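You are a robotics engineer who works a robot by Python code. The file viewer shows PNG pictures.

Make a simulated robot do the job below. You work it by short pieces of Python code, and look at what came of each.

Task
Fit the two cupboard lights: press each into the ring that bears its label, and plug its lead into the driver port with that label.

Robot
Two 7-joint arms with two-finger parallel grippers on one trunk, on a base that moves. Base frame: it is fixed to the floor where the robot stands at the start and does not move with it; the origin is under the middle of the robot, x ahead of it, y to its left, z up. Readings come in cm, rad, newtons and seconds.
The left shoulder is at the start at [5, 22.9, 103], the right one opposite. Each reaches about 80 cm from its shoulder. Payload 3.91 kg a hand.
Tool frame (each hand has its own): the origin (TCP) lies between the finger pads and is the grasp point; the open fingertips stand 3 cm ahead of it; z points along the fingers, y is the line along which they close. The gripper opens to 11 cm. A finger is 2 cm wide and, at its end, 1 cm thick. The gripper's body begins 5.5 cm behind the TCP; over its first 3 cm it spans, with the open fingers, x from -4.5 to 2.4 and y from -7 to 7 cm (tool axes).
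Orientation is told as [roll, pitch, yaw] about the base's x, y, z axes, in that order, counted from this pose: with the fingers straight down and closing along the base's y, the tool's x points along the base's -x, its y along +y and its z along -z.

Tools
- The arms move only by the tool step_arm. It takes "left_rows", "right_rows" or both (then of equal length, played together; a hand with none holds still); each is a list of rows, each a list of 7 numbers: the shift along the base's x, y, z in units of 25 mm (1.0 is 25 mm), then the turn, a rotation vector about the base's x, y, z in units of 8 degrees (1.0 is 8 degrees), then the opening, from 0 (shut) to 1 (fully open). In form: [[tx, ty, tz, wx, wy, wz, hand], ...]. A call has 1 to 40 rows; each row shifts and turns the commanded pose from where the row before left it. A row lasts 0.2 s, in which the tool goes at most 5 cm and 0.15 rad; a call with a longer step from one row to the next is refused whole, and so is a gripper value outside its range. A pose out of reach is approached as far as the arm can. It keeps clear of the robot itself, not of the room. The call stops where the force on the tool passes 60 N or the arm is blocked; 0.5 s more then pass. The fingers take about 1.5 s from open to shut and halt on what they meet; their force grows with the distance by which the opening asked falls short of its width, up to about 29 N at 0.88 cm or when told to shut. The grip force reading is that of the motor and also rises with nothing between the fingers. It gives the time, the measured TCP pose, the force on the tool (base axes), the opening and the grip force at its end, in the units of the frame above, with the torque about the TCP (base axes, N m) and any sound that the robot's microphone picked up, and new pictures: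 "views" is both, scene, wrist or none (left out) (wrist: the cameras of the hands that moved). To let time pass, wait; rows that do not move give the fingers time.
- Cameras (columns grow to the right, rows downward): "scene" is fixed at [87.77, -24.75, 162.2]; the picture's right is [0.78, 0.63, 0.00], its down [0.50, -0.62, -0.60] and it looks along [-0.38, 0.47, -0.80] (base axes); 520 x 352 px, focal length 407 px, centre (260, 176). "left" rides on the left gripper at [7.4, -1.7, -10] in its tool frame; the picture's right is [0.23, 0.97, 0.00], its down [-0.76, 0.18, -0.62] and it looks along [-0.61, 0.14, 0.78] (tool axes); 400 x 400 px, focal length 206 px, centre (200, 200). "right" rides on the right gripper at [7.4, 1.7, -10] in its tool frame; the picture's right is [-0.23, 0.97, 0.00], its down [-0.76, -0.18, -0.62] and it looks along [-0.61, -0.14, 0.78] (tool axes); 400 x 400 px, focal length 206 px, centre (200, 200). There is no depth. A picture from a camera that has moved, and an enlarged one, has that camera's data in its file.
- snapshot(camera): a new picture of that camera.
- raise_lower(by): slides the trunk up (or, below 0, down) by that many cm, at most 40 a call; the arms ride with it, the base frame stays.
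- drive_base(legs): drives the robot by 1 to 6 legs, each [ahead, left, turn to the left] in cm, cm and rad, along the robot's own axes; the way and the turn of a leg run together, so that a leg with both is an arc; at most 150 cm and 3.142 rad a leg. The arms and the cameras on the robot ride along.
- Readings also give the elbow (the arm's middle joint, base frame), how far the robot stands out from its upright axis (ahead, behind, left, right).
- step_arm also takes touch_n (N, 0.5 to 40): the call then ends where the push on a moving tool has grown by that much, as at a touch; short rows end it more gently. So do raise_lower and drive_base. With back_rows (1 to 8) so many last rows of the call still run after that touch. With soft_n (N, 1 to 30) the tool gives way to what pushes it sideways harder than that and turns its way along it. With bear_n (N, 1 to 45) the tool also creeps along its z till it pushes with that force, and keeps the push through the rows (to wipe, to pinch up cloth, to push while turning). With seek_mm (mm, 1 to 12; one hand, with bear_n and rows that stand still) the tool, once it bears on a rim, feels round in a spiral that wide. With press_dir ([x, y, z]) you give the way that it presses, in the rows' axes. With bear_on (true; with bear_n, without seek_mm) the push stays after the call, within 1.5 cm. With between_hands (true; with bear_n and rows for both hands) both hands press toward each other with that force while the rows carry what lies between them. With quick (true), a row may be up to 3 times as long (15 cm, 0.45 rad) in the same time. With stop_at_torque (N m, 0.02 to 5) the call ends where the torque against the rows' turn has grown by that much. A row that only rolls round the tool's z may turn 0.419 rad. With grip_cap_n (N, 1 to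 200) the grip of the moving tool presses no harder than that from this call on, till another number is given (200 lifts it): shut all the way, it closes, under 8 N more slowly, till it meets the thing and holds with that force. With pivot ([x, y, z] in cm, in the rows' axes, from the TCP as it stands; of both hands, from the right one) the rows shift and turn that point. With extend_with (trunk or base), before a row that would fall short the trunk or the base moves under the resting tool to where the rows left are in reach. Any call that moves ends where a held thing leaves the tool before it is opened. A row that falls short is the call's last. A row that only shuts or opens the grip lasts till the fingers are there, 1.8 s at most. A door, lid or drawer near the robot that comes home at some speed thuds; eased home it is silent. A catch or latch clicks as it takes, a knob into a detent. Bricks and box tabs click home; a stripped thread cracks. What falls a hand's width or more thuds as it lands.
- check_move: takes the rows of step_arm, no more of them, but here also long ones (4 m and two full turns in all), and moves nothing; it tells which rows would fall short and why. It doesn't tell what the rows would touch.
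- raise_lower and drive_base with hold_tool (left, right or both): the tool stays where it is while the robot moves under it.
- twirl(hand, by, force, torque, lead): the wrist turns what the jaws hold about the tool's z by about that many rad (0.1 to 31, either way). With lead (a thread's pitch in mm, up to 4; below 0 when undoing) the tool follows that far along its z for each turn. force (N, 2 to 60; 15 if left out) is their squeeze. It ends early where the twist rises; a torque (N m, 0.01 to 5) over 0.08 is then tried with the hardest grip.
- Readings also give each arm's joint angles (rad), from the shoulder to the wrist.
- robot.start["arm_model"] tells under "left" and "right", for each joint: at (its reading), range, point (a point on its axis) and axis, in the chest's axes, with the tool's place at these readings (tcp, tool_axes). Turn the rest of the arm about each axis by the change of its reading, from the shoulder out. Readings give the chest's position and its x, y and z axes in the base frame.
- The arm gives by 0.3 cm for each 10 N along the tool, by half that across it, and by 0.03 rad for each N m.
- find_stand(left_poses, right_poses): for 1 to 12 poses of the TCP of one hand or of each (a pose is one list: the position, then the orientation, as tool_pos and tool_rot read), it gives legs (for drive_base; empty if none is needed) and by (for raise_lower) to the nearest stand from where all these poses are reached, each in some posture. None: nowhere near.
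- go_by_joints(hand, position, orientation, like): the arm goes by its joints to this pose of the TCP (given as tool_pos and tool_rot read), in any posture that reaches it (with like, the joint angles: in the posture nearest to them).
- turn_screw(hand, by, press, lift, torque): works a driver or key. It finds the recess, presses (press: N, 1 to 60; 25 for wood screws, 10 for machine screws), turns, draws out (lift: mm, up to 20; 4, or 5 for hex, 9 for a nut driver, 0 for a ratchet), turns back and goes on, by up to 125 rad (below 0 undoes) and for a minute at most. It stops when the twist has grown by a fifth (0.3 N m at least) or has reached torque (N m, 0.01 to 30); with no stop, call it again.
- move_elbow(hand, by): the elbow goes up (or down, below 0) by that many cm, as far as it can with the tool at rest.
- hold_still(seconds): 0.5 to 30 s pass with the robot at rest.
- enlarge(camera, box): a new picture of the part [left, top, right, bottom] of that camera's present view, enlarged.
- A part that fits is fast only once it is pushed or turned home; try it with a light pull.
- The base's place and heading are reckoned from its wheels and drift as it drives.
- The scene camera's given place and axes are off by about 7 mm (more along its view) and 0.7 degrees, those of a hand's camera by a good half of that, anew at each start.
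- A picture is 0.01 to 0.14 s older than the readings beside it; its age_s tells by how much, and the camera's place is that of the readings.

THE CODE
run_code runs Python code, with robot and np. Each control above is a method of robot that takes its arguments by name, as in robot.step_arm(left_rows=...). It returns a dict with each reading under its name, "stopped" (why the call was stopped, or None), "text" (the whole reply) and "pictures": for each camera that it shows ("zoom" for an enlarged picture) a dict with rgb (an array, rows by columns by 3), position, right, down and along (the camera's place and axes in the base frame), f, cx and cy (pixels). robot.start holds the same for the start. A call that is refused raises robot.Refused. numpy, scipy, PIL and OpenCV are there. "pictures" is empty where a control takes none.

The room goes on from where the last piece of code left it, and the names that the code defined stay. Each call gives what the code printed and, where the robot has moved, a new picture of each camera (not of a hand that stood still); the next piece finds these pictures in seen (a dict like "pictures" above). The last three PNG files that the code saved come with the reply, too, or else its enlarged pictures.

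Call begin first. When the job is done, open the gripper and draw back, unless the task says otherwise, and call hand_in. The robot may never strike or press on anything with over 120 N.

Request:
begin()

```text
The code runs in /workdir/runs/start0.
clock: 0.0
left_tool_pos: [34.36, 23.52, 112.55]
left_tool_rot: [0.0, 0.0, -0.001]
left_force: [-0.2, -1.0, -0.1]
left_moment: [-0.01, -0.02, 0.0]
left_opening: 11.0
left_gripper_force: 0.1
left_joint angles: [-0.204, 2.428, 0.756, 1.805, 2.485, -1.682, 0.723]
left_elbow: [11.72, 42.09, 126.25]
right_tool_pos: [40.66, -8.92, 110.5]
right_tool_rot: [0.0, 0.002, -0.002]
right_force: [-0.2, -0.3, 0.3]
right_moment: [-0.01, -0.01, -0.02]
right_opening: 11.01
right_gripper_force: 0.0
right_joint angles: [2.047, 0.435, -1.344, 1.539, -1.115, 1.983, -1.888]
right_elbow: [30.35, -34.04, 116.59]
trunk travel left (down, up): [-25.0, 25.3]
robot x, y, heading: [-0.2, -0.33, 0.002]
stands out: [45.2, 29.5, 49.6, 40.8]
chest position: [0.02, -0.02, 102.97]
chest axes: [[1.0, 0.0, 0.0], [0.0, 1.0, 0.0], [0.0, 0.0, 1.0]]
at 0 s; pictures: scene, right, left
```

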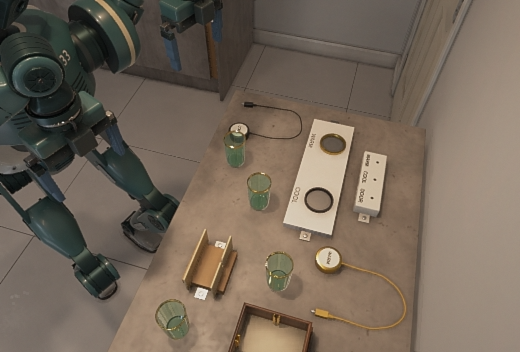

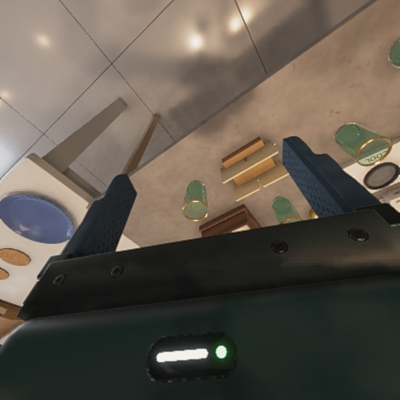

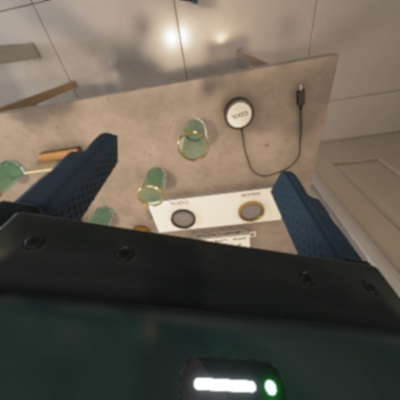

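```python
from PIL import Image
print(robot.start.keys())
for k,v in robot.start['pictures'].items():
    print(k,{a:b for a,b in v.items() if a!='rgb'})
print(robot.start['arm_model'])
def save(p,name,scale=1):
    im=Image.fromarray(p['rgb'])
    if scale!=1: im=im.resize((int(im.width*scale),int(im.height*scale)),Image.LANCZOS)
    im.save(name)
z1=robot.enlarge(camera='scene',box=[270,105,400,245])
z2=robot.enlarge(camera='scene',box=[205,85,325,185])
z3=robot.enlarge(camera='scene',box=[290,230,430,345])
for i,z in enumerate([z1,z2,z3]):
    p=z['pictures']['zoom']; print({a:b for a,b in p.items() if a!='rgb'},p['rgb'].shape)
    save(p,f'z{i}.png')
```

```text
dict_keys(['stopped', 'text', 'clock', 'left_tool_pos', 'left_tool_rot', 'left_force', 'left_moment', 'left_opening', 'left_gripper_force', 'left_joint angles', 'left_elbow', 'right_tool_pos', 'right_tool_rot', 'right_force', 'right_moment', 'right_opening', 'right_gripper_force', 'right_joint angles', 'right_elbow', 'trunk travel left (down, up)', 'robot x, y, heading', 'stands out', 'chest position', 'chest axes', 'pictures', 'arm_model'])
scene {'position': array([ 87.77, -24.75, 162.2 ]), 'right': array([0.78  , 0.6258, 0.    ]), 'down': array([ 0.5002, -0.6234, -0.601 ]), 'along': array([-0.3761,  0.4688, -0.7992]), 'f': 406.8, 'cx': 260.0, 'cy': 176.0, 'age_s': 0.044}
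right {'position': array([ 33.46,  -7.23, 120.45]), 'right': array([0.2299, 0.9732, 0.    ]), 'down': array([ 0.7612, -0.1799,  0.6231]), 'along': array([ 0.6064, -0.1432, -0.7822]), 'f': 206.3, 'cx': 200.0, 'cy': 200.0, 'age_s': 0.042}
left {'position': array([ 26.96,  21.71, 122.47]), 'right': array([-2.278e-01,  9.737e-01,  3.000e-04]), 'down': array([0.7604, 0.1778, 0.6247]), 'along': array([ 0.6082,  0.1424, -0.7808]), 'f': 206.3, 'cx': 200.0, 'cy': 200.0, 'age_s': 0.053}
{'left': {'at': [-0.20438, 2.4281, 0.75608, 1.80537, 2.48587, -1.6825, 0.72292], 'range': [[-1.15192, 2.96706], [-0.40143, 2.56563], [-2.56563, 2.56563], [0.03491, 2.51327], [-2.86234, 2.86234], [-2.00713, 2.00713], [-3.00197, 3.00197]], 'point': [[5.0, 16.46, 0.0], [5.0, 22.9, 0.0], [6.43, 28.99, 6.88], [11.36, 42.15, 23.53], [19.2, 36.88, 26.18], [34.41, 23.49, 28.47], [34.42, 23.49, 22.97]], 'axis': [[0.0, -1.0, 0.0], [0.9792, 0.0, -0.203], [-0.1535, -0.6545, -0.7403], [0.5752, 0.55, -0.6055], [-0.7458, 0.6566, -0.112], [-0.6608, -0.7506, -0.0005], [-0.0007, 0.0, 1.0]], 'slides': [False, False, False, False, False, False, False], 'tcp': [34.42, 23.49, 9.47], 'tool_axes': [[-1.0, -0.001, -0.0007], [-0.001, 1.0, 0.0], [0.0007, 0.0, -1.0]]}, 'right': {'at': [2.04745, 0.43389, -1.34373, 1.53886, -1.11457, 1.98339, -1.88757], 'range': [[-1.15192, 2.96706], [-0.40143, 2.56563], [-2.56563, 2.56563], [0.03491, 2.51327], [-2.86234, 2.86234], [-2.00713, 2.00713], [-3.00197, 3.00197]], 'point': [[5.0, -16.46, 0.0], [5.0, -22.9, 0.0], [12.5, -26.81, 3.87], [30.51, -34.16, 13.68], [34.86, -26.71, 18.34], [40.69, -8.95, 26.52], [40.7, -8.95, 21.02]], 'axis': [[0.0, -1.0, 0.0], [0.4588, 0.0, -0.8886], [0.8062, -0.4204, 0.4163], [-0.5311, -0.2043, 0.8223], [0.2862, 0.8702, 0.401], [-0.9499, 0.3125, -0.0002], [0.0002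, 0.0001, -1.0]], 'slides': [False, False, False, False, False, False, False], 'tcp': [40.7, -8.95, 7.52], 'tool_axes': [[-1.0, 0.001, -0.0002], [0.001, 1.0, 0.0001], [0.0002, 0.0001, -1.0]]}}
{'position': array([ 87.77, -24.75, 162.2 ]), 'right': array([0.78  , 0.6258, 0.    ]), 'down': array([ 0.5002, -0.6234, -0.601 ]), 'along': array([-0.3761,  0.4688, -0.7992]), 'f': 1022.8, 'cx': 71.4, 'cy': 178.5, 'age_s': 0.044} (352, 520, 3)
{'position': array([ 87.77, -24.75, 162.2 ]), 'right': array([0.78  , 0.6258, 0.    ]), 'down': array([ 0.5002, -0.6234, -0.601 ]), 'along': array([-0.3761,  0.4688, -0.7992]), 'f': 1432.0, 'cx': 242.4, 'cy': 320.3, 'age_s': 0.044} (352, 520, 3)
{'position': array([ 87.77, -24.75, 162.2 ]), 'right': array([0.78  , 0.6258, 0.    ]), 'down': array([ 0.5002, -0.6234, -0.601 ]), 'along': array([-0.3761,  0.4688, -0.7992]), 'f': 1245.2, 'cx': -46.1, 'cy': -165.3, 'age_s': 0.044} (352, 520, 3)
at 0 s; pictures: z0.png, z1.png, z2.png
```

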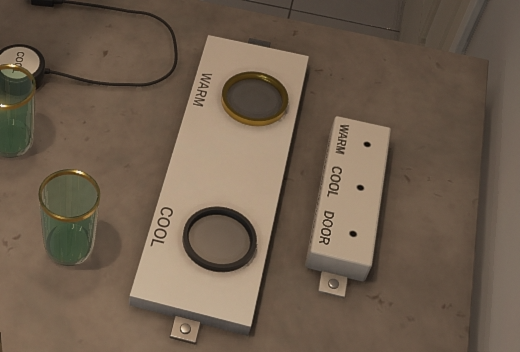

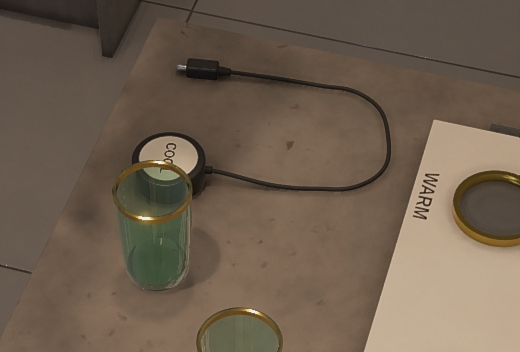

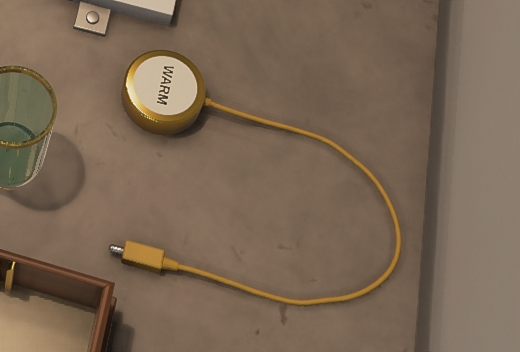

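```python
def ray(p,u,v):
    d=np.array(p['along'])+np.array(p['right'])*(u-p['cx'])/p['f']+np.array(p['down'])*(v-p['cy'])/p['f']
    return np.array(p['position'],float),d/np.linalg.norm(d)
def onz(p,u,v,z):
    o,d=ray(p,u,v); return o+d*(z-o[2])/d[2]
def tri(*obs):
    A=np.zeros((3,3));b=np.zeros(3);rs=[]
    for p,u,v in obs:
        o,d=ray(p,u,v);M=np.eye(3)-np.outer(d,d);A+=M;b+=M@o;rs.append((o,M))
    x=np.linalg.solve(A,b)
    return x,[round(float(np.linalg.norm(M@(x-o))),2) for o,M in rs]
def proj(p,X):
    d=np.array(X,float)-p['position']; z=d@p['along']
    return np.array([p['cx']+p['f']*(d@p['right'])/z,p['cy']+p['f']*(d@p['down'])/z])
np.set_printoptions(precision=2,suppress=True)
S=robot.start['pictures']
Z1,Z2,Z3=[z['pictures']['zoom'] for z in (z1,z2,z3)]
print('cool puck',tri((Z2,169,157),(S['left'],238,113)))
print('cool plug',tri((Z2,203,69),(S['left'],301,97)))
print('cool ring',tri((Z1,219,237),(S['left'],183,218)))
print('warm ring',tri((Z1,255,96),(S['left'],251,210)))
a=robot.enlarge(camera='left',box=[130,60,340,270])['pictures']['zoom']; save(a,'a.png',2)
b=robot.enlarge(camera='right',box=[170,90,400,260])['pictures']['zoom']; save(b,'b.png',2)
save(S['scene'],'c.png',2)
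print({k:v for k,v in a.items() if k!='rgb'})
```

```text
cool puck (array([36.23, 30.92, 82.5 ]), [0.26, 0.26])
cool plug (array([31.19, 41.21, 81.31]), [0.46, 0.46])
cool ring (array([65.27, 25.8 , 82.14]), [0.25, 0.25])
warm ring (array([58.37, 42.54, 82.35]), [0.1, 0.1])
{'position': array([ 26.96,  21.71, 122.47]), 'right': array([-0.23,  0.97,  0.  ]), 'down': array([0.76, 0.18, 0.62]), 'along': array([ 0.61,  0.14, -0.78]), 'f': 393.0, 'cx': 133.3, 'cy': 266.7, 'age_s': 0.053}
at 0 s; pictures: a.png, b.png, c.png
```

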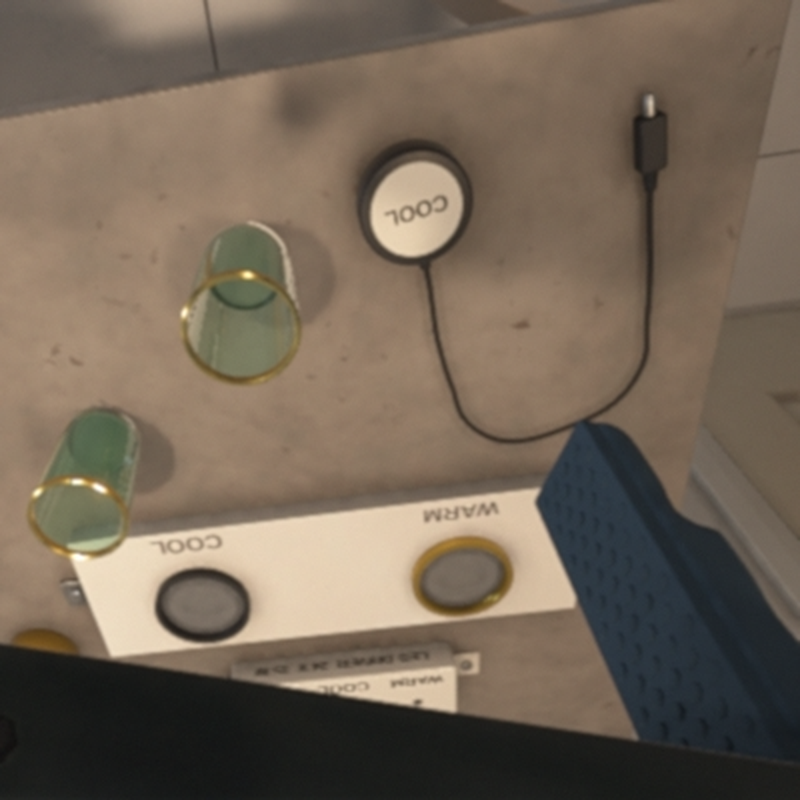

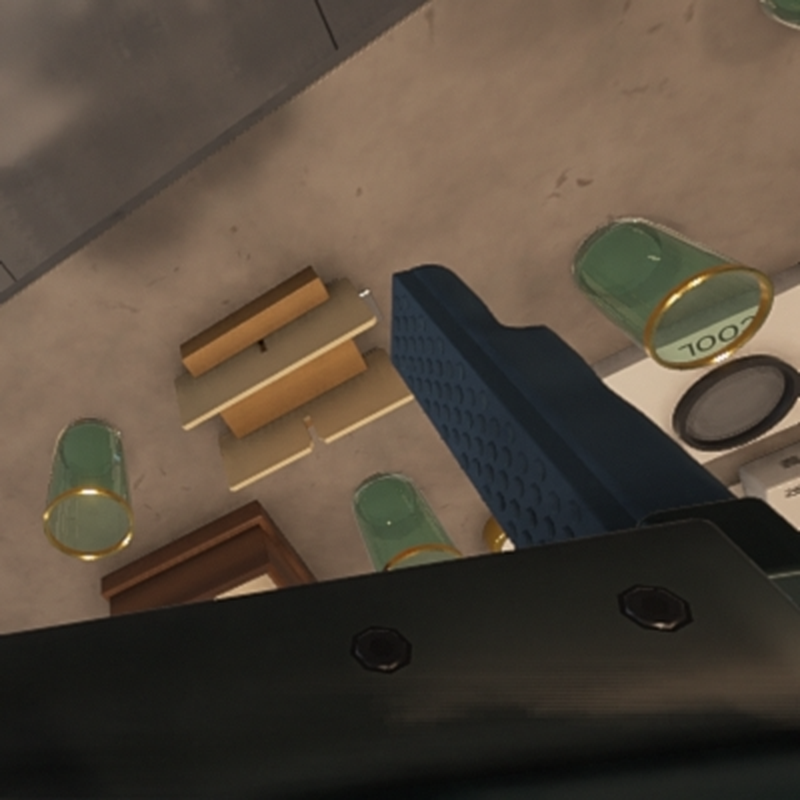

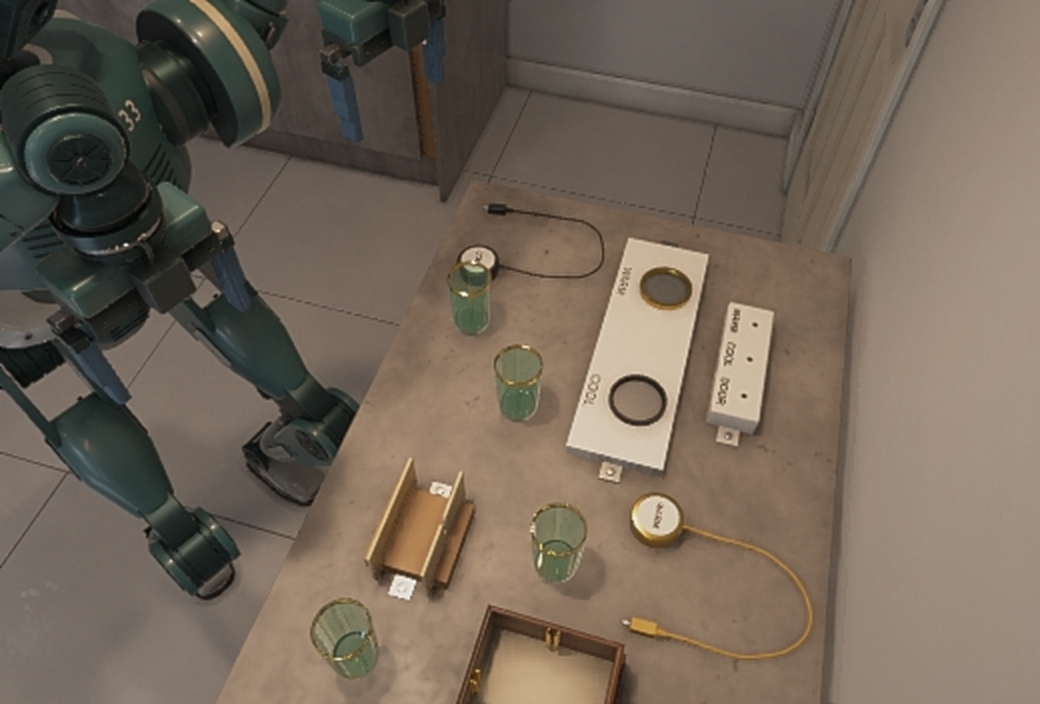

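```python
import cv2
def ortho(p,z,x0,x1,y0,y1,ppc=10,grid=5):
    # picture: up=+x, left=+y
    H=int((x1-x0)*ppc);W=int((y1-y0)*ppc)
    r,c=np.mgrid[0:H,0:W]
    X=np.stack([x1-r/ppc,y1-c/ppc,np.full(r.shape,z)],-1)-p['position']
    zz=X@p['along']
    u=p['cx']+p['f']*(X@p['right'])/zz; v=p['cy']+p['f']*(X@p['down'])/zz
    im=cv2.remap(p['rgb'],(u-0.5).astype(np.float32),(v-0.5).astype(np.float32),cv2.INTER_CUBIC).copy()
    if grid:
        ov=im.copy()
        for x in np.arange(np.ceil(x0/grid)*grid,x1,grid):
            rr=int(round((x1-x)*ppc)); cv2.line(ov,(0,rr),(W,rr),(0,255,255),1)
        for y in np.arange(np.ceil(y0/grid)*grid,y1,grid):
            cc=int(round((y1-y)*ppc)); cv2.line(ov,(cc,0),(cc,H),(0,255,255),1)
        im=cv2.addWeighted(im,0.75,ov,0.25,0)
        for x in np.arange(np.ceil(x0/grid)*grid,x1,grid):
            rr=int(round((x1-x)*ppc)); cv2.putText(im,f'{x:g}',(2,rr-2),0,0.4,(255,255,0),1)
        for y in np.arange(np.ceil(y0/grid)*grid,y1,grid):
            cc=int(round((y1-y)*ppc)); cv2.putText(im,f'{y:g}',(cc+2,12),0,0.4,(255,255,0),1)
    return im
Image.fromarray(ortho(S['scene'],80,20,110,-30,70,10)).save('a.png')
for n,(u,v) in dict(warm=(366,144),cool=(360,187),door=(352,233)).items():
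    print(n,onz(Z1,u,v,84))
print('warm puck',onz(Z3,165,85,82.5),'plug',onz(Z3,143,256,81),onz(Z3,112,249,80.5))
sc=S['scene']
for u,v in [(235,140),(259,180),(279,259),(172,312)]: print('glass rim',onz(sc,u,v,90))
for u,v in [(236,161),(259,203),(277,283),(177,330)]: print('glass base',onz(sc,u,v,80))
print(tri((Z2,153,191),(a,241/2,326/2)),tri((Z1,70,194),(a,80/2,517/2)))
```

```text
warm [70.87 42.52 84.  ]
cool [73.  37.5 84. ]
door [75.03 32.38 84.  ]
warm puck [75.35 14.2  82.5 ] plug [80.61  3.83 81.  ] [78.72  3.12 80.5 ]
glass rim [42.45 22.24 90.  ]
glass rim [54.31 16.6  90.  ]
glass rim [69.16  4.29 90.  ]
glass rim [ 60.51 -15.73  90.  ]
glass base [41.16 23.37 80.  ]
glass base [53.99 16.97 80.  ]
glass base [69.57  3.67 80.  ]
glass base [ 60.08 -16.33  80.  ]
(array([41.53, 23.62, 88.71]), [0.42, 0.42]) (array([54.26, 17.42, 88.6 ]), [0.42, 0.42])
at 0 s; pictures: a.png
```

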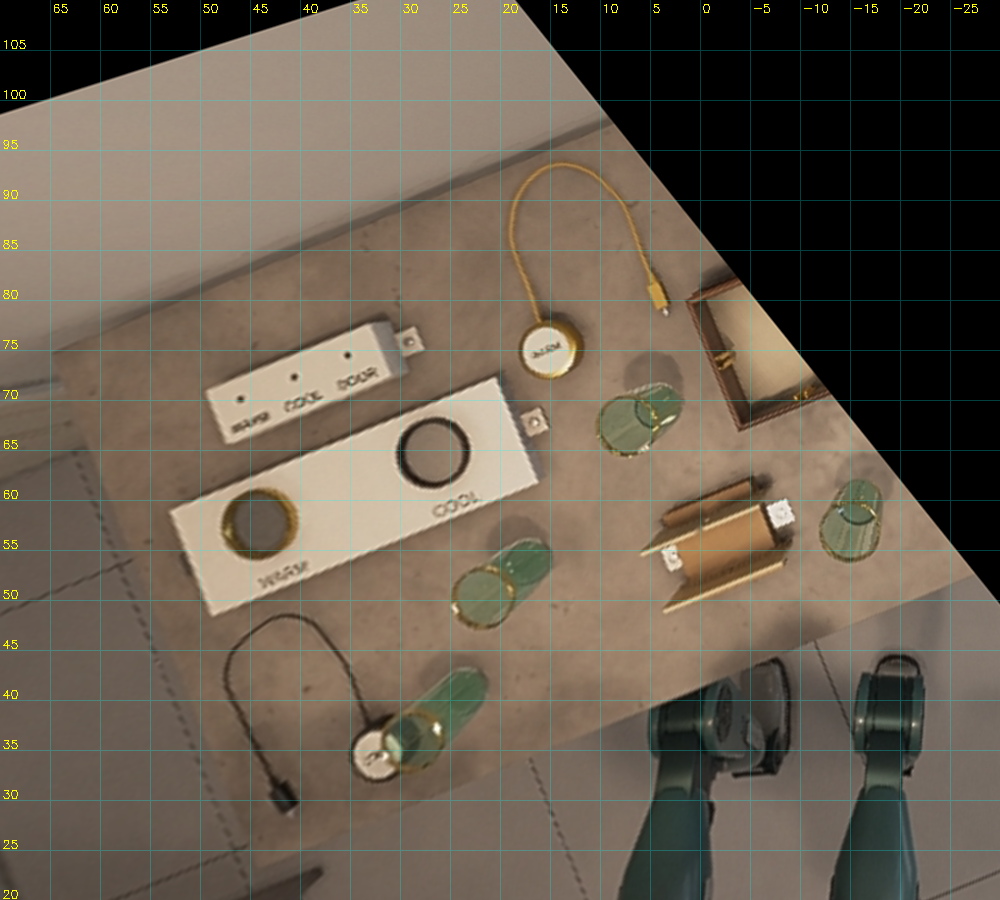

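```python
from scipy.spatial.transform import Rotation as Rot
R0=np.diag([-1.,1,-1])
def rpy2R(r): return Rot.from_euler('xyz',r).as_matrix()@R0
def R2rpy(R): return Rot.from_matrix(R@R0).as_euler('xyz')
ST=dict(robot.start)
def upd(r):
    for k,v in r.items():
        if k not in('pictures',): ST[k]=v
    return r
def pose(h): return np.array(ST[h+'_tool_pos'],float),rpy2R(ST[h+'_tool_rot'])
def show(h=None):
    for hh in ([h] if h else ['left','right']):
        print(hh,'pos',np.array(ST[hh+'_tool_pos']),'rot',np.round(np.degrees(ST[hh+'_tool_rot']),1),'F',ST[hh+'_force'],'M',ST[hh+'_moment'],'open',ST[hh+'_opening'],'gf',ST[hh+'_gripper_force'],'elb',ST[hh+'_elbow'],'q',np.array(ST[hh+'_joint angles']))
    print('stopped:',ST['stopped'],'t',ST['clock'])
Image.fromarray(ortho(S['scene'],0,-60,90,-20,160,5,10)).save('a.png')
Image.fromarray(ortho(S['left'],0,-30,120,-80,140,4,10)).save('b.png')
Image.fromarray(ortho(S['right'],0,-30,120,-140,80,4,10)).save('c.png')
for u,v in [(112,290),(160,248),(220,99),(224,92)]: print(onz(sc,u,v,0))
```

```text
[  0.65 -13.62   0.  ]
[ 1.92 11.9   0.  ]
[-41.78  99.55   0.  ]
[-43.99 105.51   0.  ]
at 0 s; pictures: a.png, b.png, c.png
```

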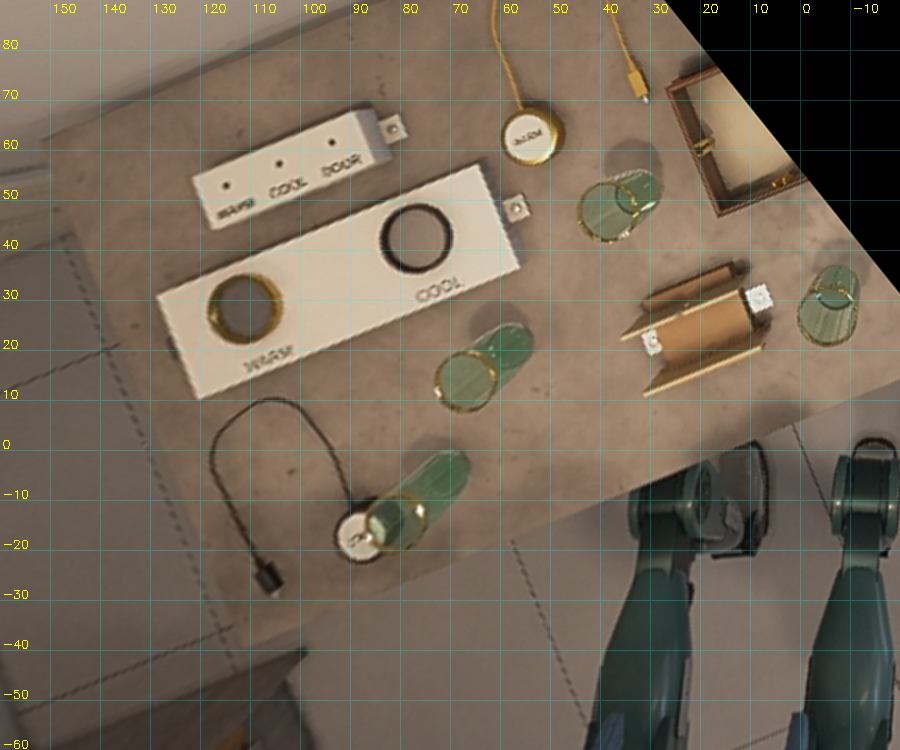

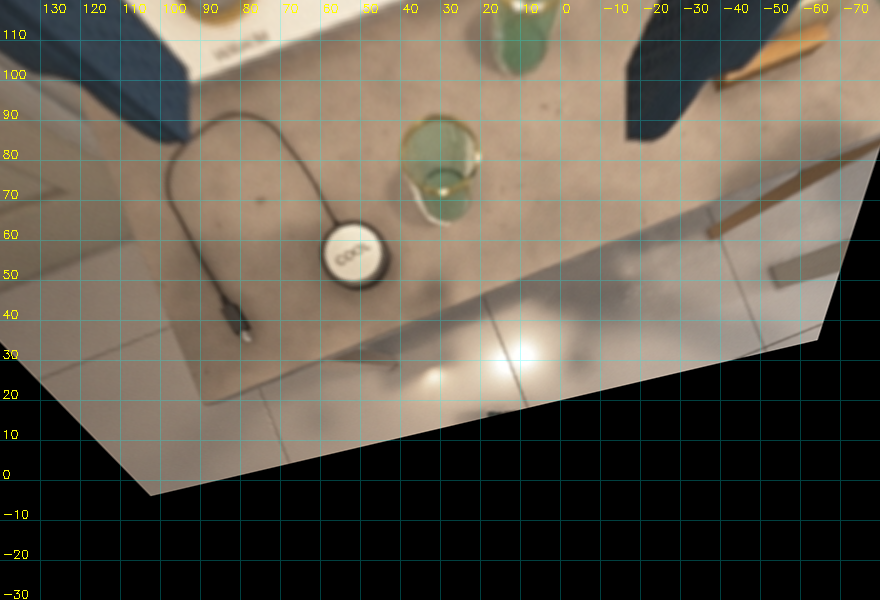

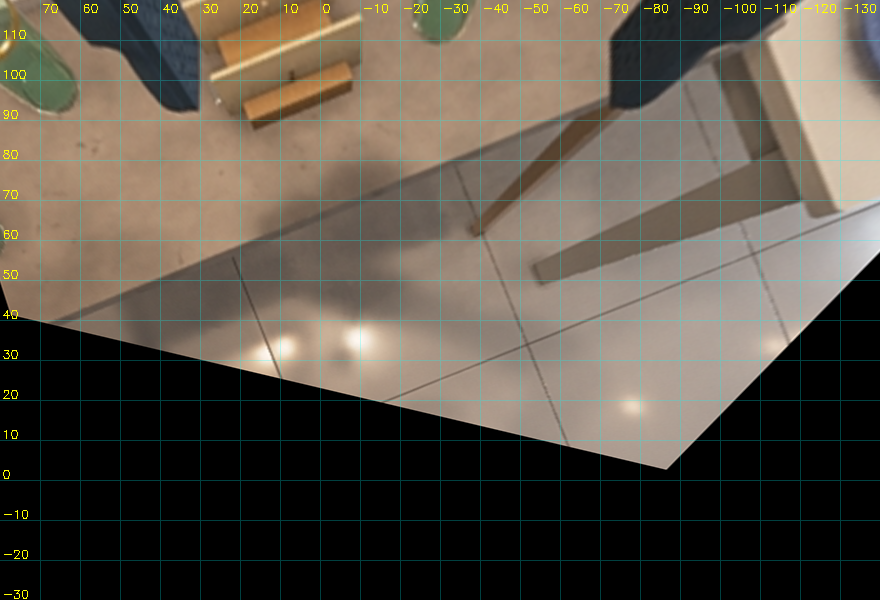

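```python
PHI=np.radians(22.4)
E1=np.array([np.cos(PHI),np.sin(PHI),0]);E2=np.array([-np.sin(PHI),np.cos(PHI),0]);E3=np.array([0,0,1.])
TT=np.stack([E1,E2,E3],1)
def W(a): return TT@np.array(a,float)
def T(a): return TT.T@np.array(a,float)
r=upd(robot.drive_base(legs=[[0,0,float(PHI)],[8,0,0]]))
print(r['text'])
save(r['pictures']['scene'],'a.png',2)
```

```text
clock: 2.5
left_tool_pos: [30.75, 37.54, 112.43]
left_tool_rot: [0.0, 0.0, 0.381]
left_force: [0.1, 0.1, 0.0]
left_moment: [-0.01, 0.01, -0.03]
left_opening: 11.0
left_gripper_force: 0.1
left_joint angles: [-0.204, 2.428, 0.756, 1.805, 2.485, -1.682, 0.723]
left_elbow: [2.33, 46.14, 126.5]
right_tool_pos: [48.43, 9.73, 110.64]
right_tool_rot: [0.001, -0.001, 0.378]
right_force: [0.3, -0.1, -1.2]
right_moment: [0.01, -0.02, -0.02]
right_opening: 11.01
right_gripper_force: 0.1
right_joint angles: [2.047, 0.433, -1.344, 1.539, -1.115, 1.983, -1.887]
right_elbow: [48.58, -17.41, 116.8]
trunk travel left (down, up): [-25.0, 25.3]
robot x, y, heading: [7.27, 2.77, 0.375]
stands out: [45.2, 29.5, 49.6, 40.8]
chest position: [7.46, 2.9, 102.99]
chest axes: [[0.9289, 0.3702, -0.0004], [-0.3702, 0.9289, 0.0], [0.0004, 0.0002, 1.0]]
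at 2 s; pictures: scene, right, left, a.png
```

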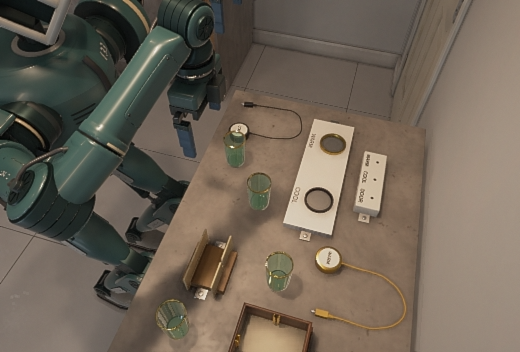

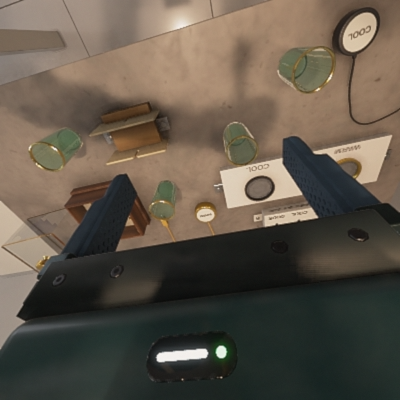

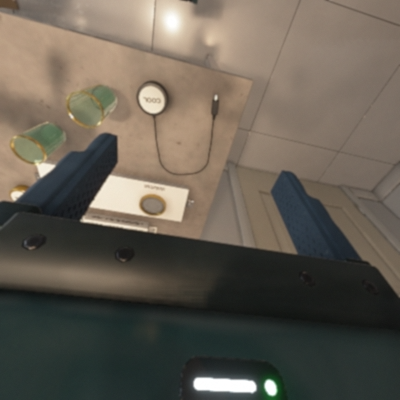

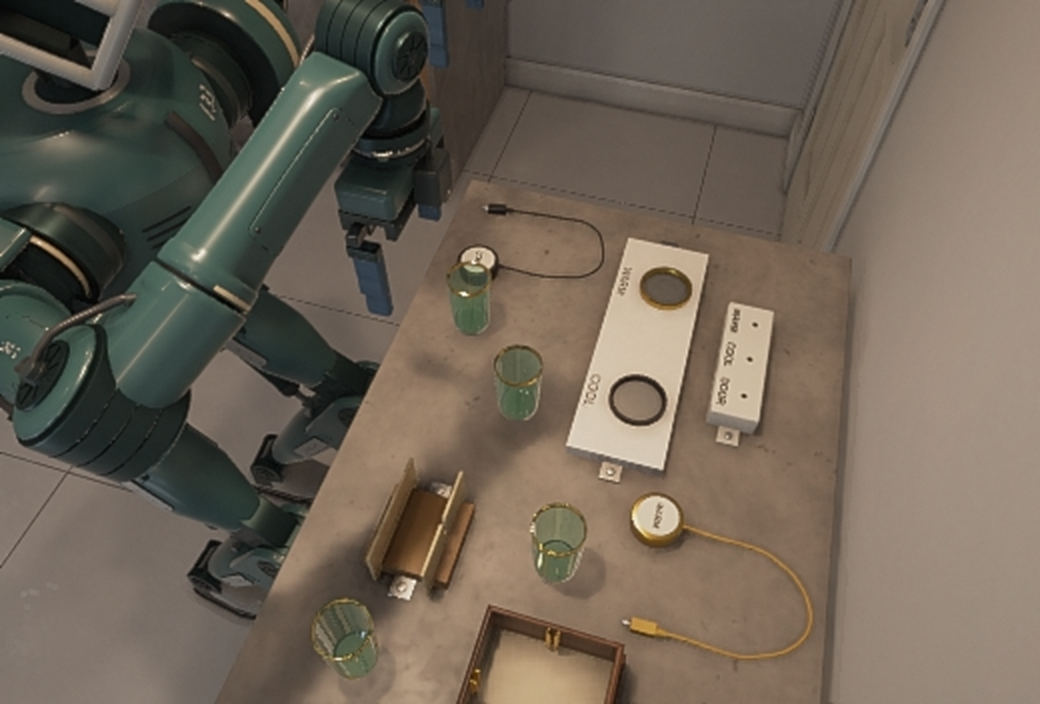

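```python
GRIP={'left':1.0,'right':1.0}
def mkrows(p0,R0_,p1,R1,g,step=2.0,astep=0.1,n=None):
    dp=np.array(p1,float)-p0; rv=Rot.from_matrix(R1@R0_.T).as_rotvec()
    if n is None: n=max(1,int(np.ceil(np.linalg.norm(dp)/step-1e-6)),int(np.ceil(np.linalg.norm(rv)/astep-1e-6)))
    return [[*map(float,dp/n/2.5),*map(float,rv/n/np.radians(8)),float(g)] for _ in range(n)]
def pathrows(h,wps,g=None,step=2.0,astep=0.1):
    p,R=pose(h); rows=[]
    g=GRIP[h] if g is None else g
    for p1,R1 in wps:
        p1=p if p1 is None else np.array(p1,float); R1=R if R1 is None else R1
        rows+=mkrows(p,R,p1,R1,g,step,astep); p,R=p1,R1
    return rows
def run(h,rows,**kw):
    r=None
    for i in range(0,len(rows),40):
        r=upd(robot.step_arm(**{h+'_rows':rows[i:i+40]},**kw))
        GRIP[h]=rows[min(i+39,len(rows)-1)][6]
        if r['stopped']: print('STOP',r['stopped']); break
    return r
def move(h,p=None,R=None,g=None,step=2.0,astep=0.1,**kw):
    return run(h,pathrows(h,[(p,R)],g,step,astep),**kw)
def check(h,wps):
    p,R=pose(h); rows=[]
    for p1,R1 in wps:
        p1=p if p1 is None else np.array(p1,float); R1=R if R1 is None else R1
        rows+=mkrows(p,R,p1,R1,GRIP[h],5,0.3); p,R=p1,R1
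    r=robot.check_move(**{h+'_rows':rows}); print(len(rows),r['text']); return r
def grip(h,g,**kw): return run(h,[[0,0,0,0,0,0,float(g)]],**kw)
def RT(yaw=0,pitch=0,roll=0):
    # orientation in table frame, degrees; pitch>0 : fingers lean ahead (away from the robot)
    return TT@Rot.from_euler('z',yaw,degrees=True).as_matrix()@Rot.from_euler('y',-pitch,degrees=True).as_matrix()@Rot.from_euler('x',roll,degrees=True).as_matrix()@R0
def snap(c): return robot.snapshot(camera=c)['pictures'][c]
def zoom(c,box): return robot.enlarge(camera=c,box=[int(round(b)) for b in box])['pictures']['zoom']
print(T(pose('right')[0]),T(pose('left')[0]))
check('right',[(W([52,-9.5,110]),RT(0,-45))])
```

```text
[ 48.48  -9.46 110.64] [ 42.74  22.99 112.43]
3 right hand would fall short: row 3 (row 3: joint 3, 6 at its end (1 is at the shoulder); short by 1.1 cm and 0.244 rad; the last pose is in reach with the trunk moved by 10.0 cm; with extend_with the robot looks for a place from which the rows are in reach)
at 2 s; pictures: scene
```

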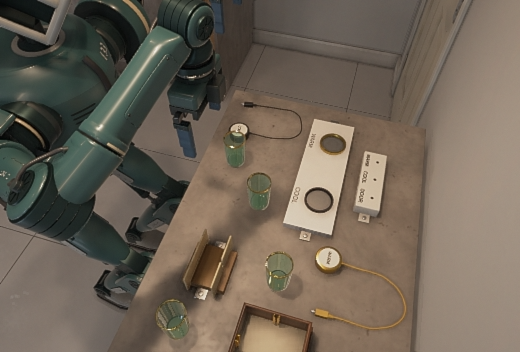

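```python
AM=robot.start['arm_model']
def fk(h,q):
    m=AM[h]; R=np.eye(3); t=np.zeros(3); pts=[]
    for i in range(7):
        a=np.array(m['axis'][i]); a=a/np.linalg.norm(a); p=np.array(m['point'][i])
        pts.append(R@p+t)
        Ri=Rot.from_rotvec(a*(q[i]-m['at'][i])).as_matrix()
        t=R@(p-Ri@p)+t; R=R@Ri
    return R@np.array(m['tcp'])+t,R@np.array(m['tool_axes']).T,np.array(pts)
def chest(): return np.array(ST['chest position']),np.array(ST['chest axes']).T
c,C=chest()
for h in ['left','right']:
    p,R,pts=fk(h,ST[h+'_joint angles']); print(c+C@p,pose(h)[0]); print(C@R-pose(h)[1])
    print(np.linalg.norm(pts[3]-pts[1]),np.linalg.norm(pts[5]-pts[3]),np.linalg.norm(pts[5]-p))
for yaw in (-130,130): check('left',[(None,RT(yaw/2)),(None,RT(yaw))])
```

```text
[ 30.76  37.48 112.46] [ 30.75  37.54 112.43]
[[-0.  0.  0.]
 [ 0.  0.  0.]
 [-0.  0.  0.]]
31.05918546789197 30.064957828036835 19.00000263157878
[ 48.57   9.69 110.46] [ 48.43   9.73 110.64]
[[ 0. -0. -0.]
 [-0. -0. -0.]
 [ 0. -0. -0.]]
31.05946075990119 30.06729278773167 19.000002631173963
8 every row is in reach
8 every row is in reach
at 2 s; pictures: scene
```

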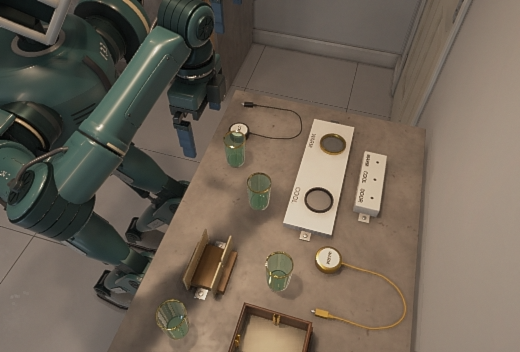

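```python
r=move('left',W([42,15,112]),RT(-130),views='wrist'); show('left')
save(r['pictures']['left'],'a.png',2)
```

```text
left pos [ 32.94  29.93 112.01] rot [   0.2   -0.2 -107.9] F [0.4, 0.2, -0.3] M [0.01, -0.01, 0.03] open 11.0 gf 0.0 elb [10.89, 48.33, 123.3] q [-0.62  2.45  1.34  1.81  2.37 -1.78 -1.14]
stopped: None t 7.5
at 7 s; pictures: scene, left, a.png
```

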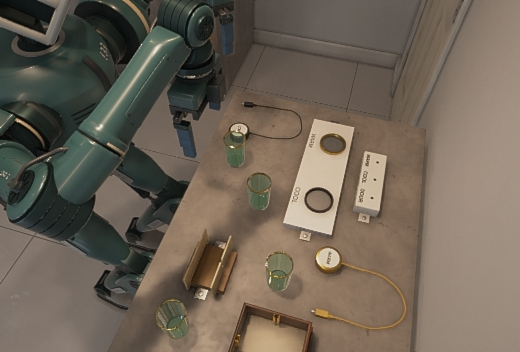

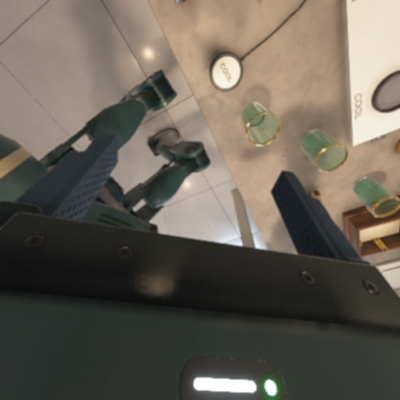

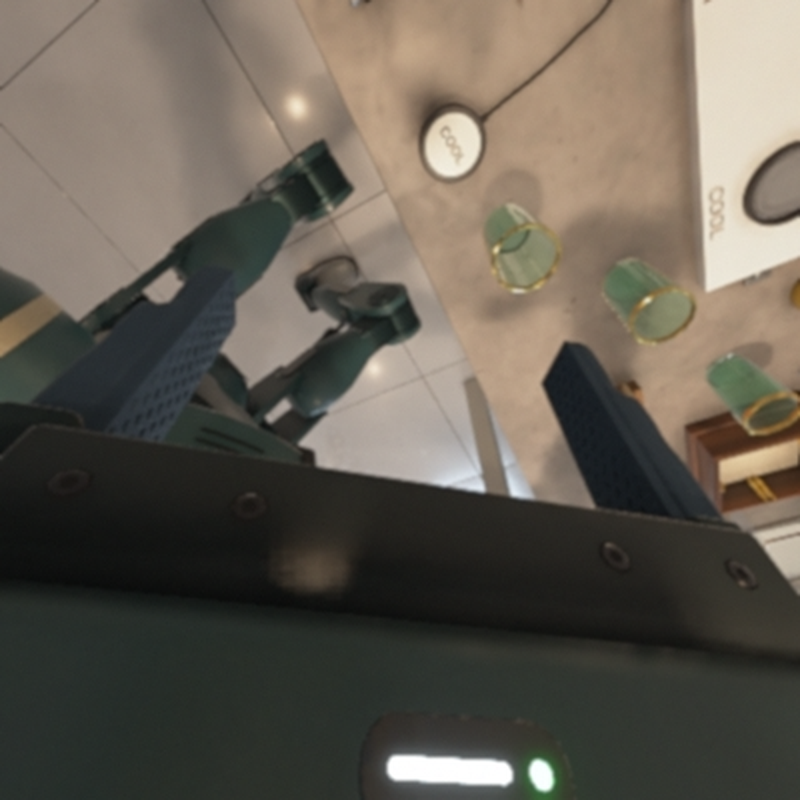

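```python
P1=r['pictures']['left']
r=move('left',W([30,30,108]),RT(-75),views='wrist'); show('left')
P2=r['pictures']['left']
save(P2,'a.png',2)
```

```text
left pos [ 16.44  39.44 107.84] rot [ -0.1  -0.1 -52.1] F [0.2, -0.6, 0.2] M [-0.02, 0.01, 0.04] open 11.0 gf 0.0 elb [-5.4, 54.19, 112.5] q [-0.09  1.84  0.99  2.24  2.42 -2.02 -0.27]
stopped: None t 10.0
at 10 s; pictures: scene, left, a.png
```

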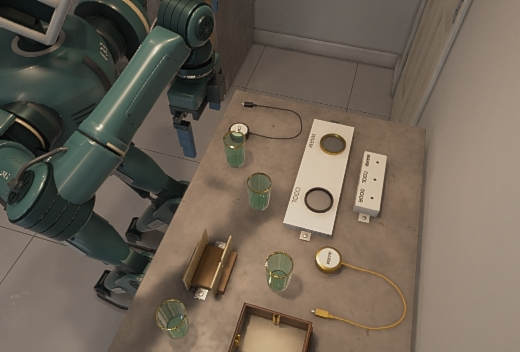

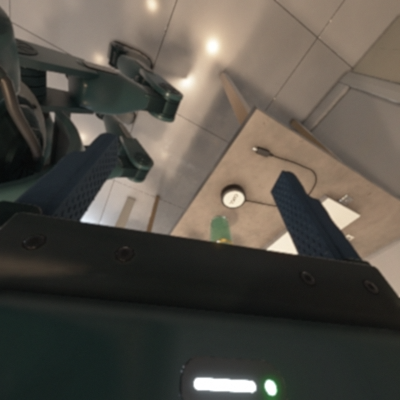

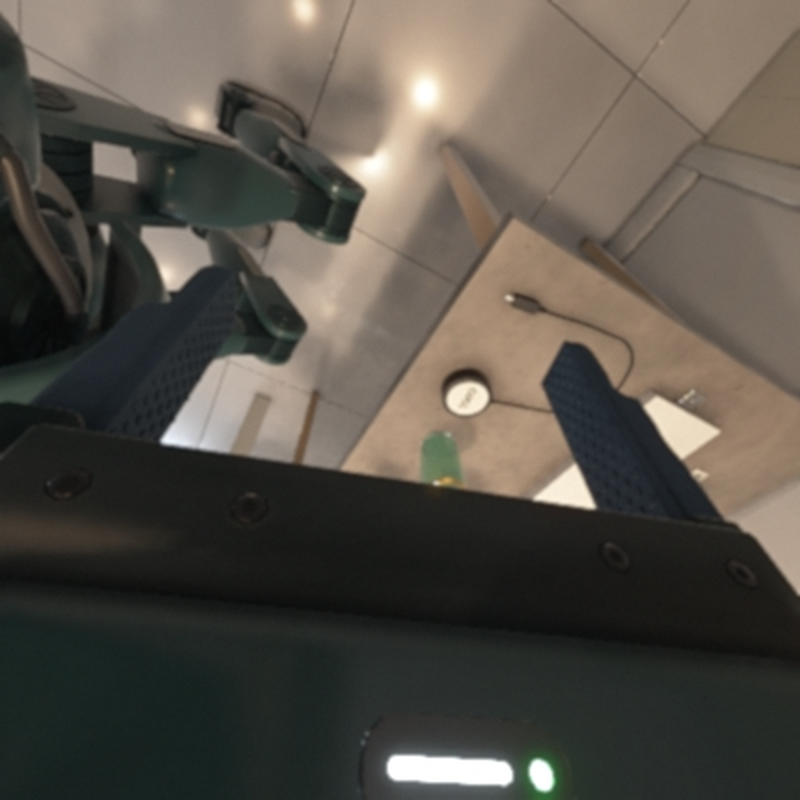

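```python
x,e=tri((P1,169,82),(P2,178,109));print('knee L',T(x),e)
x,e=tri((P1,207,152),(P2,149,171));print('knee R',T(x),e)
print('leg',T(onz(P2,223,73,0)),'corner',T(onz(P2,255.5,107,80)))
print('puck',tri((P1,226,71.5),(P2,233,198),(Z2,169,157),(S['left'],238,113)))
print(T(np.array(ST['chest position'])))
```

```text
knee L [29.68 15.01 39.86] [0.22, 0.22]
knee R [ 29.44 -15.91  37.39] [0.19, 0.19]
leg [43.32 29.44  0.  ] corner [39.68 32.85 80.  ]
puck (array([36.74, 31.67, 81.97]), [0.99, 0.56, 1.13, 0.44])
[  8.03  -0.17 102.98]
at 10 s; pictures: none, as the robot has not moved
```

```python
r=move('left',W([44,22,110]),RT(0)); show('left')
r=upd(robot.drive_base(legs=[[10,0,0.012]],touch_n=15))
print(r['text']); print(T(np.array(ST['chest position'])))
save(r['pictures']['scene'],'a.png',2)
```

```text
left pos [ 32.27  36.8  110.14] rot [ 0.2  0.  22.3] F [-0.4, -1.0, 1.2] M [0.02, 0.01, 0.01] open 11.0 gf 0.0 elb [4.62, 47.51, 125.46] q [-0.33  2.4   0.85  1.84  2.42 -1.65  0.81]
stopped: None t 13.3
clock: 15.7
left_tool_pos: [40.85, 40.73, 110.05]
left_tool_rot: [0.004, 0.001, 0.399]
left_force: [0.6, -0.5, 0.2]
left_moment: [0.03, -0.02, 0.04]
left_opening: 11.0
left_gripper_force: 0.0
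left_joint angles: [-0.323, 2.403, 0.853, 1.838, 2.417, -1.649, 0.806]
left_elbow: [12.94, 51.24, 125.43]
right_tool_pos: [57.56, 13.84, 110.43]
right_tool_rot: [0.001, 0.0, 0.39]
right_force: [0.3, 0.5, 0.0]
right_moment: [-0.01, -0.01, 0.01]
right_opening: 11.01
right_gripper_force: 0.0
right_joint angles: [2.047, 0.433, -1.344, 1.538, -1.115, 1.984, -1.888]
right_elbow: [57.74, -13.23, 116.82]
trunk travel left (down, up): [-25.0, 25.3]
robot x, y, heading: [16.45, 6.38, 0.387]
stands out: [45.2, 29.5, 50.0, 40.8]
chest position: [16.39, 6.72, 102.98]
chest axes: [[0.9251, 0.3797, -0.0002], [-0.3797, 0.9251, 0.0], [0.0002, 0.0001, 1.0]]
[ 17.71  -0.03 102.98]
at 16 s; pictures: scene, right, left, a.png
```

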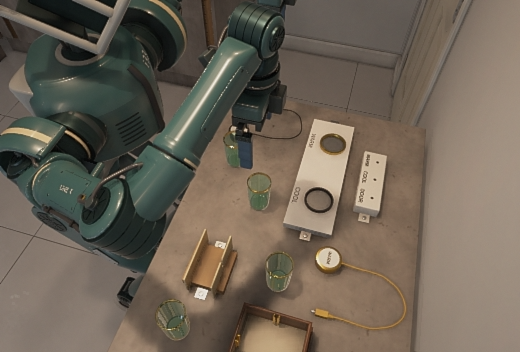

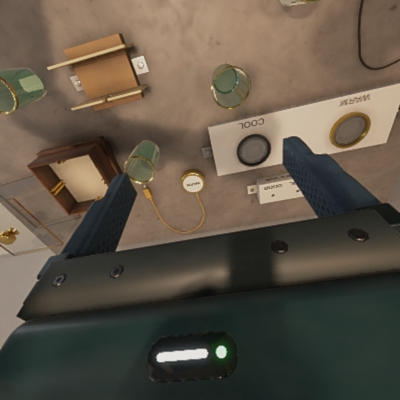

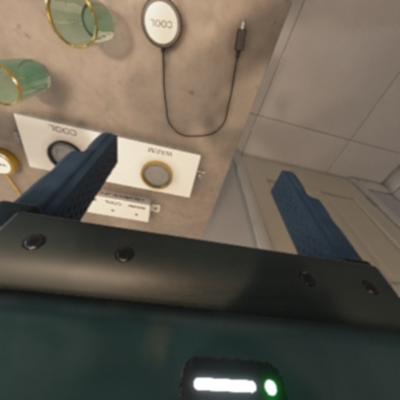

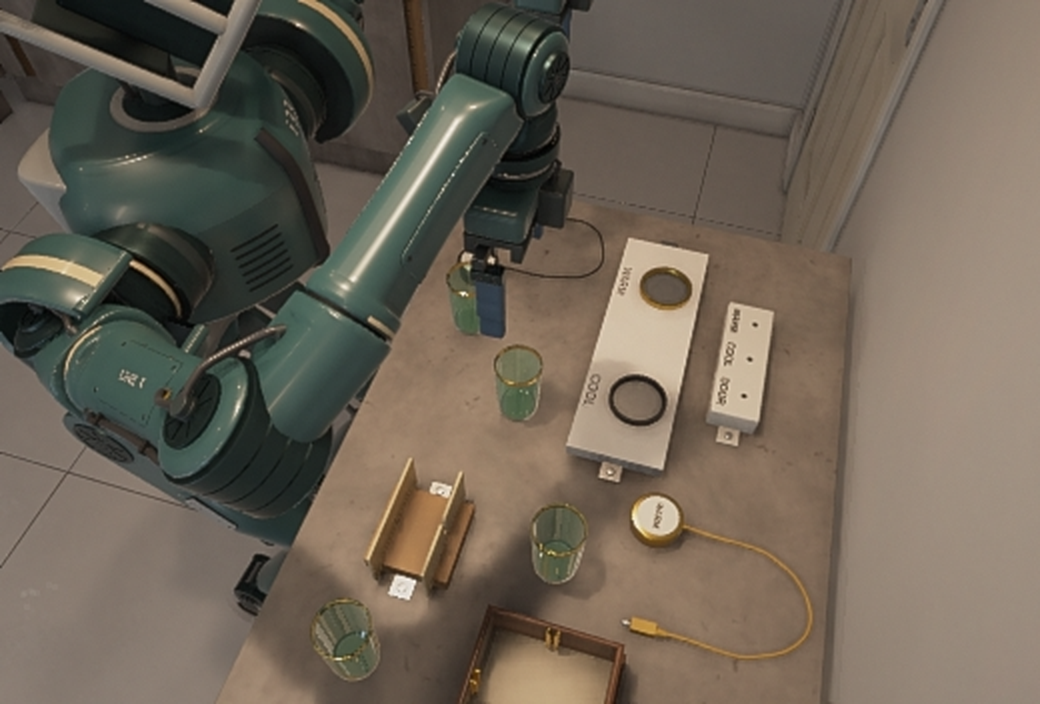

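```python
check('right',[(W([72,-15,98]),RT(0)),(W([75,-15,84]),RT(0)),(W([75,-15,95]),RT(0)),(W([70,17.5,95]),RT(0)),(W([70,17.5,85.5]),RT(0))])
check('left',[(W([45,15,100]),RT(0)),(W([45,15,84]),RT(0)),(W([45,15,100]),RT(0)),(W([70,-0.6,100]),RT(0)),(W([70,-0.6,85.5]),RT(0))])
r=move('right',W([72,-15,100]),RT(0),views='wrist'); show('right')
PR1=r['pictures']['right']; save(PR1,'a.png',2)
```

```text
19 right hand would fall short: row 16, 17 (row 16: joint 2 at its end (1 is at the shoulder); short by 0.8 cm and 0.0 rad; no clear posture reaches the last pose from here; it does with the base 10.0 cm ahead and 0.0 to the left; it does with the tool turned by [0.489, 0.192, 0.0] rad about the base axes; with extend_with the robot looks for a place from which the rows are in reach)
20 left hand would fall short: row 14, 15, 16, 17, 20 (row 14: joint 1, 2 at its end (1 is at the shoulder); short by 3.7 cm and 0.017 rad; another posture of the arm reaches the last pose; with extend_with the robot looks for a place from which the rows are in reach)
right pos [ 72.09  13.32 100.14] rot [ 0.1  0.  22.3] F [0.6, -0.7, -0.5] M [0.01, -0.01, 0.0] open 11.01 gf 0.2 elb [58.83, -12.81, 113.3] q [ 1.94  0.44 -1.66  1.22 -1.28  1.75 -2.35]
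stopped: None t 18.2
at 18 s; pictures: scene, right, a.png
```

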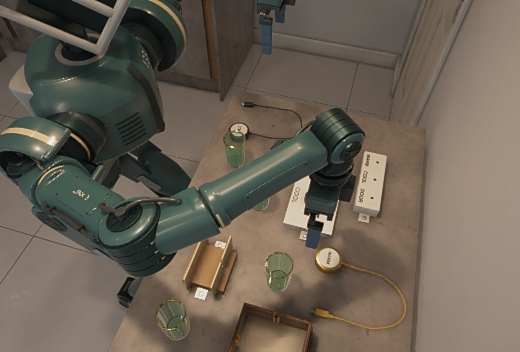

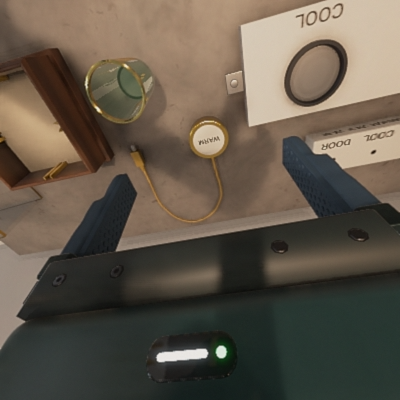

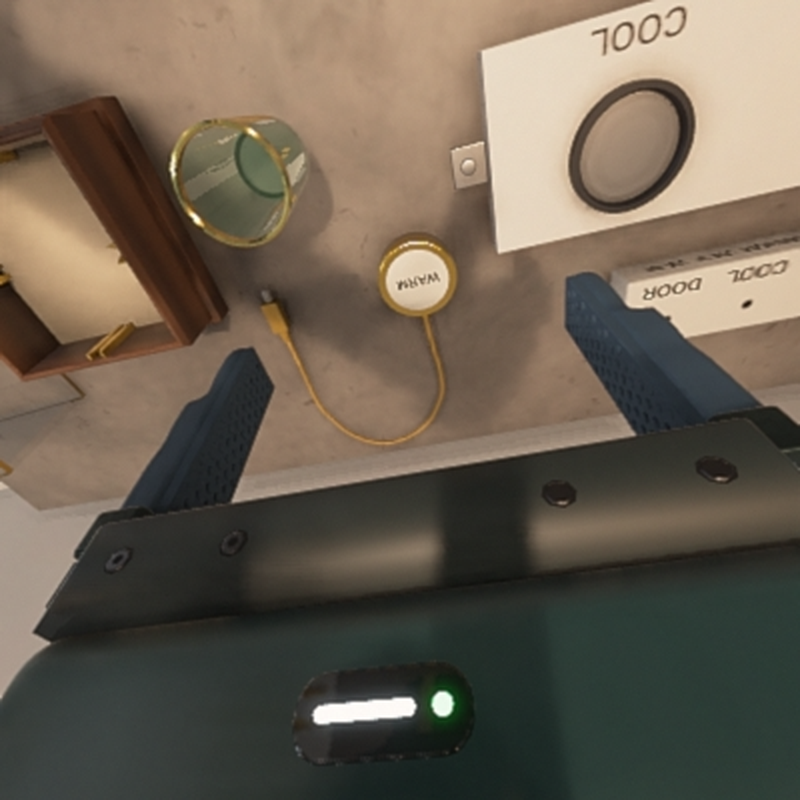

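```python
A1=zoom('right',[175,105,245,175]); save(A1,'a.png',2)
A2=zoom('right',[270,25,365,120]); save(A2,'b.png',2)
A3=zoom('right',[105,130,172,197]); save(A3,'c.png',2)
for p in (A1,A2,A3): print(p['f'],p['cx'],p['cy'],p['rgb'].shape)
```

```text
1179.1 142.9 542.9 (400, 400, 3)
868.8 -294.7 736.8 (400, 400, 3)
1231.9 567.2 417.9 (400, 400, 3)
at 18 s; pictures: a.png, b.png, c.png
```

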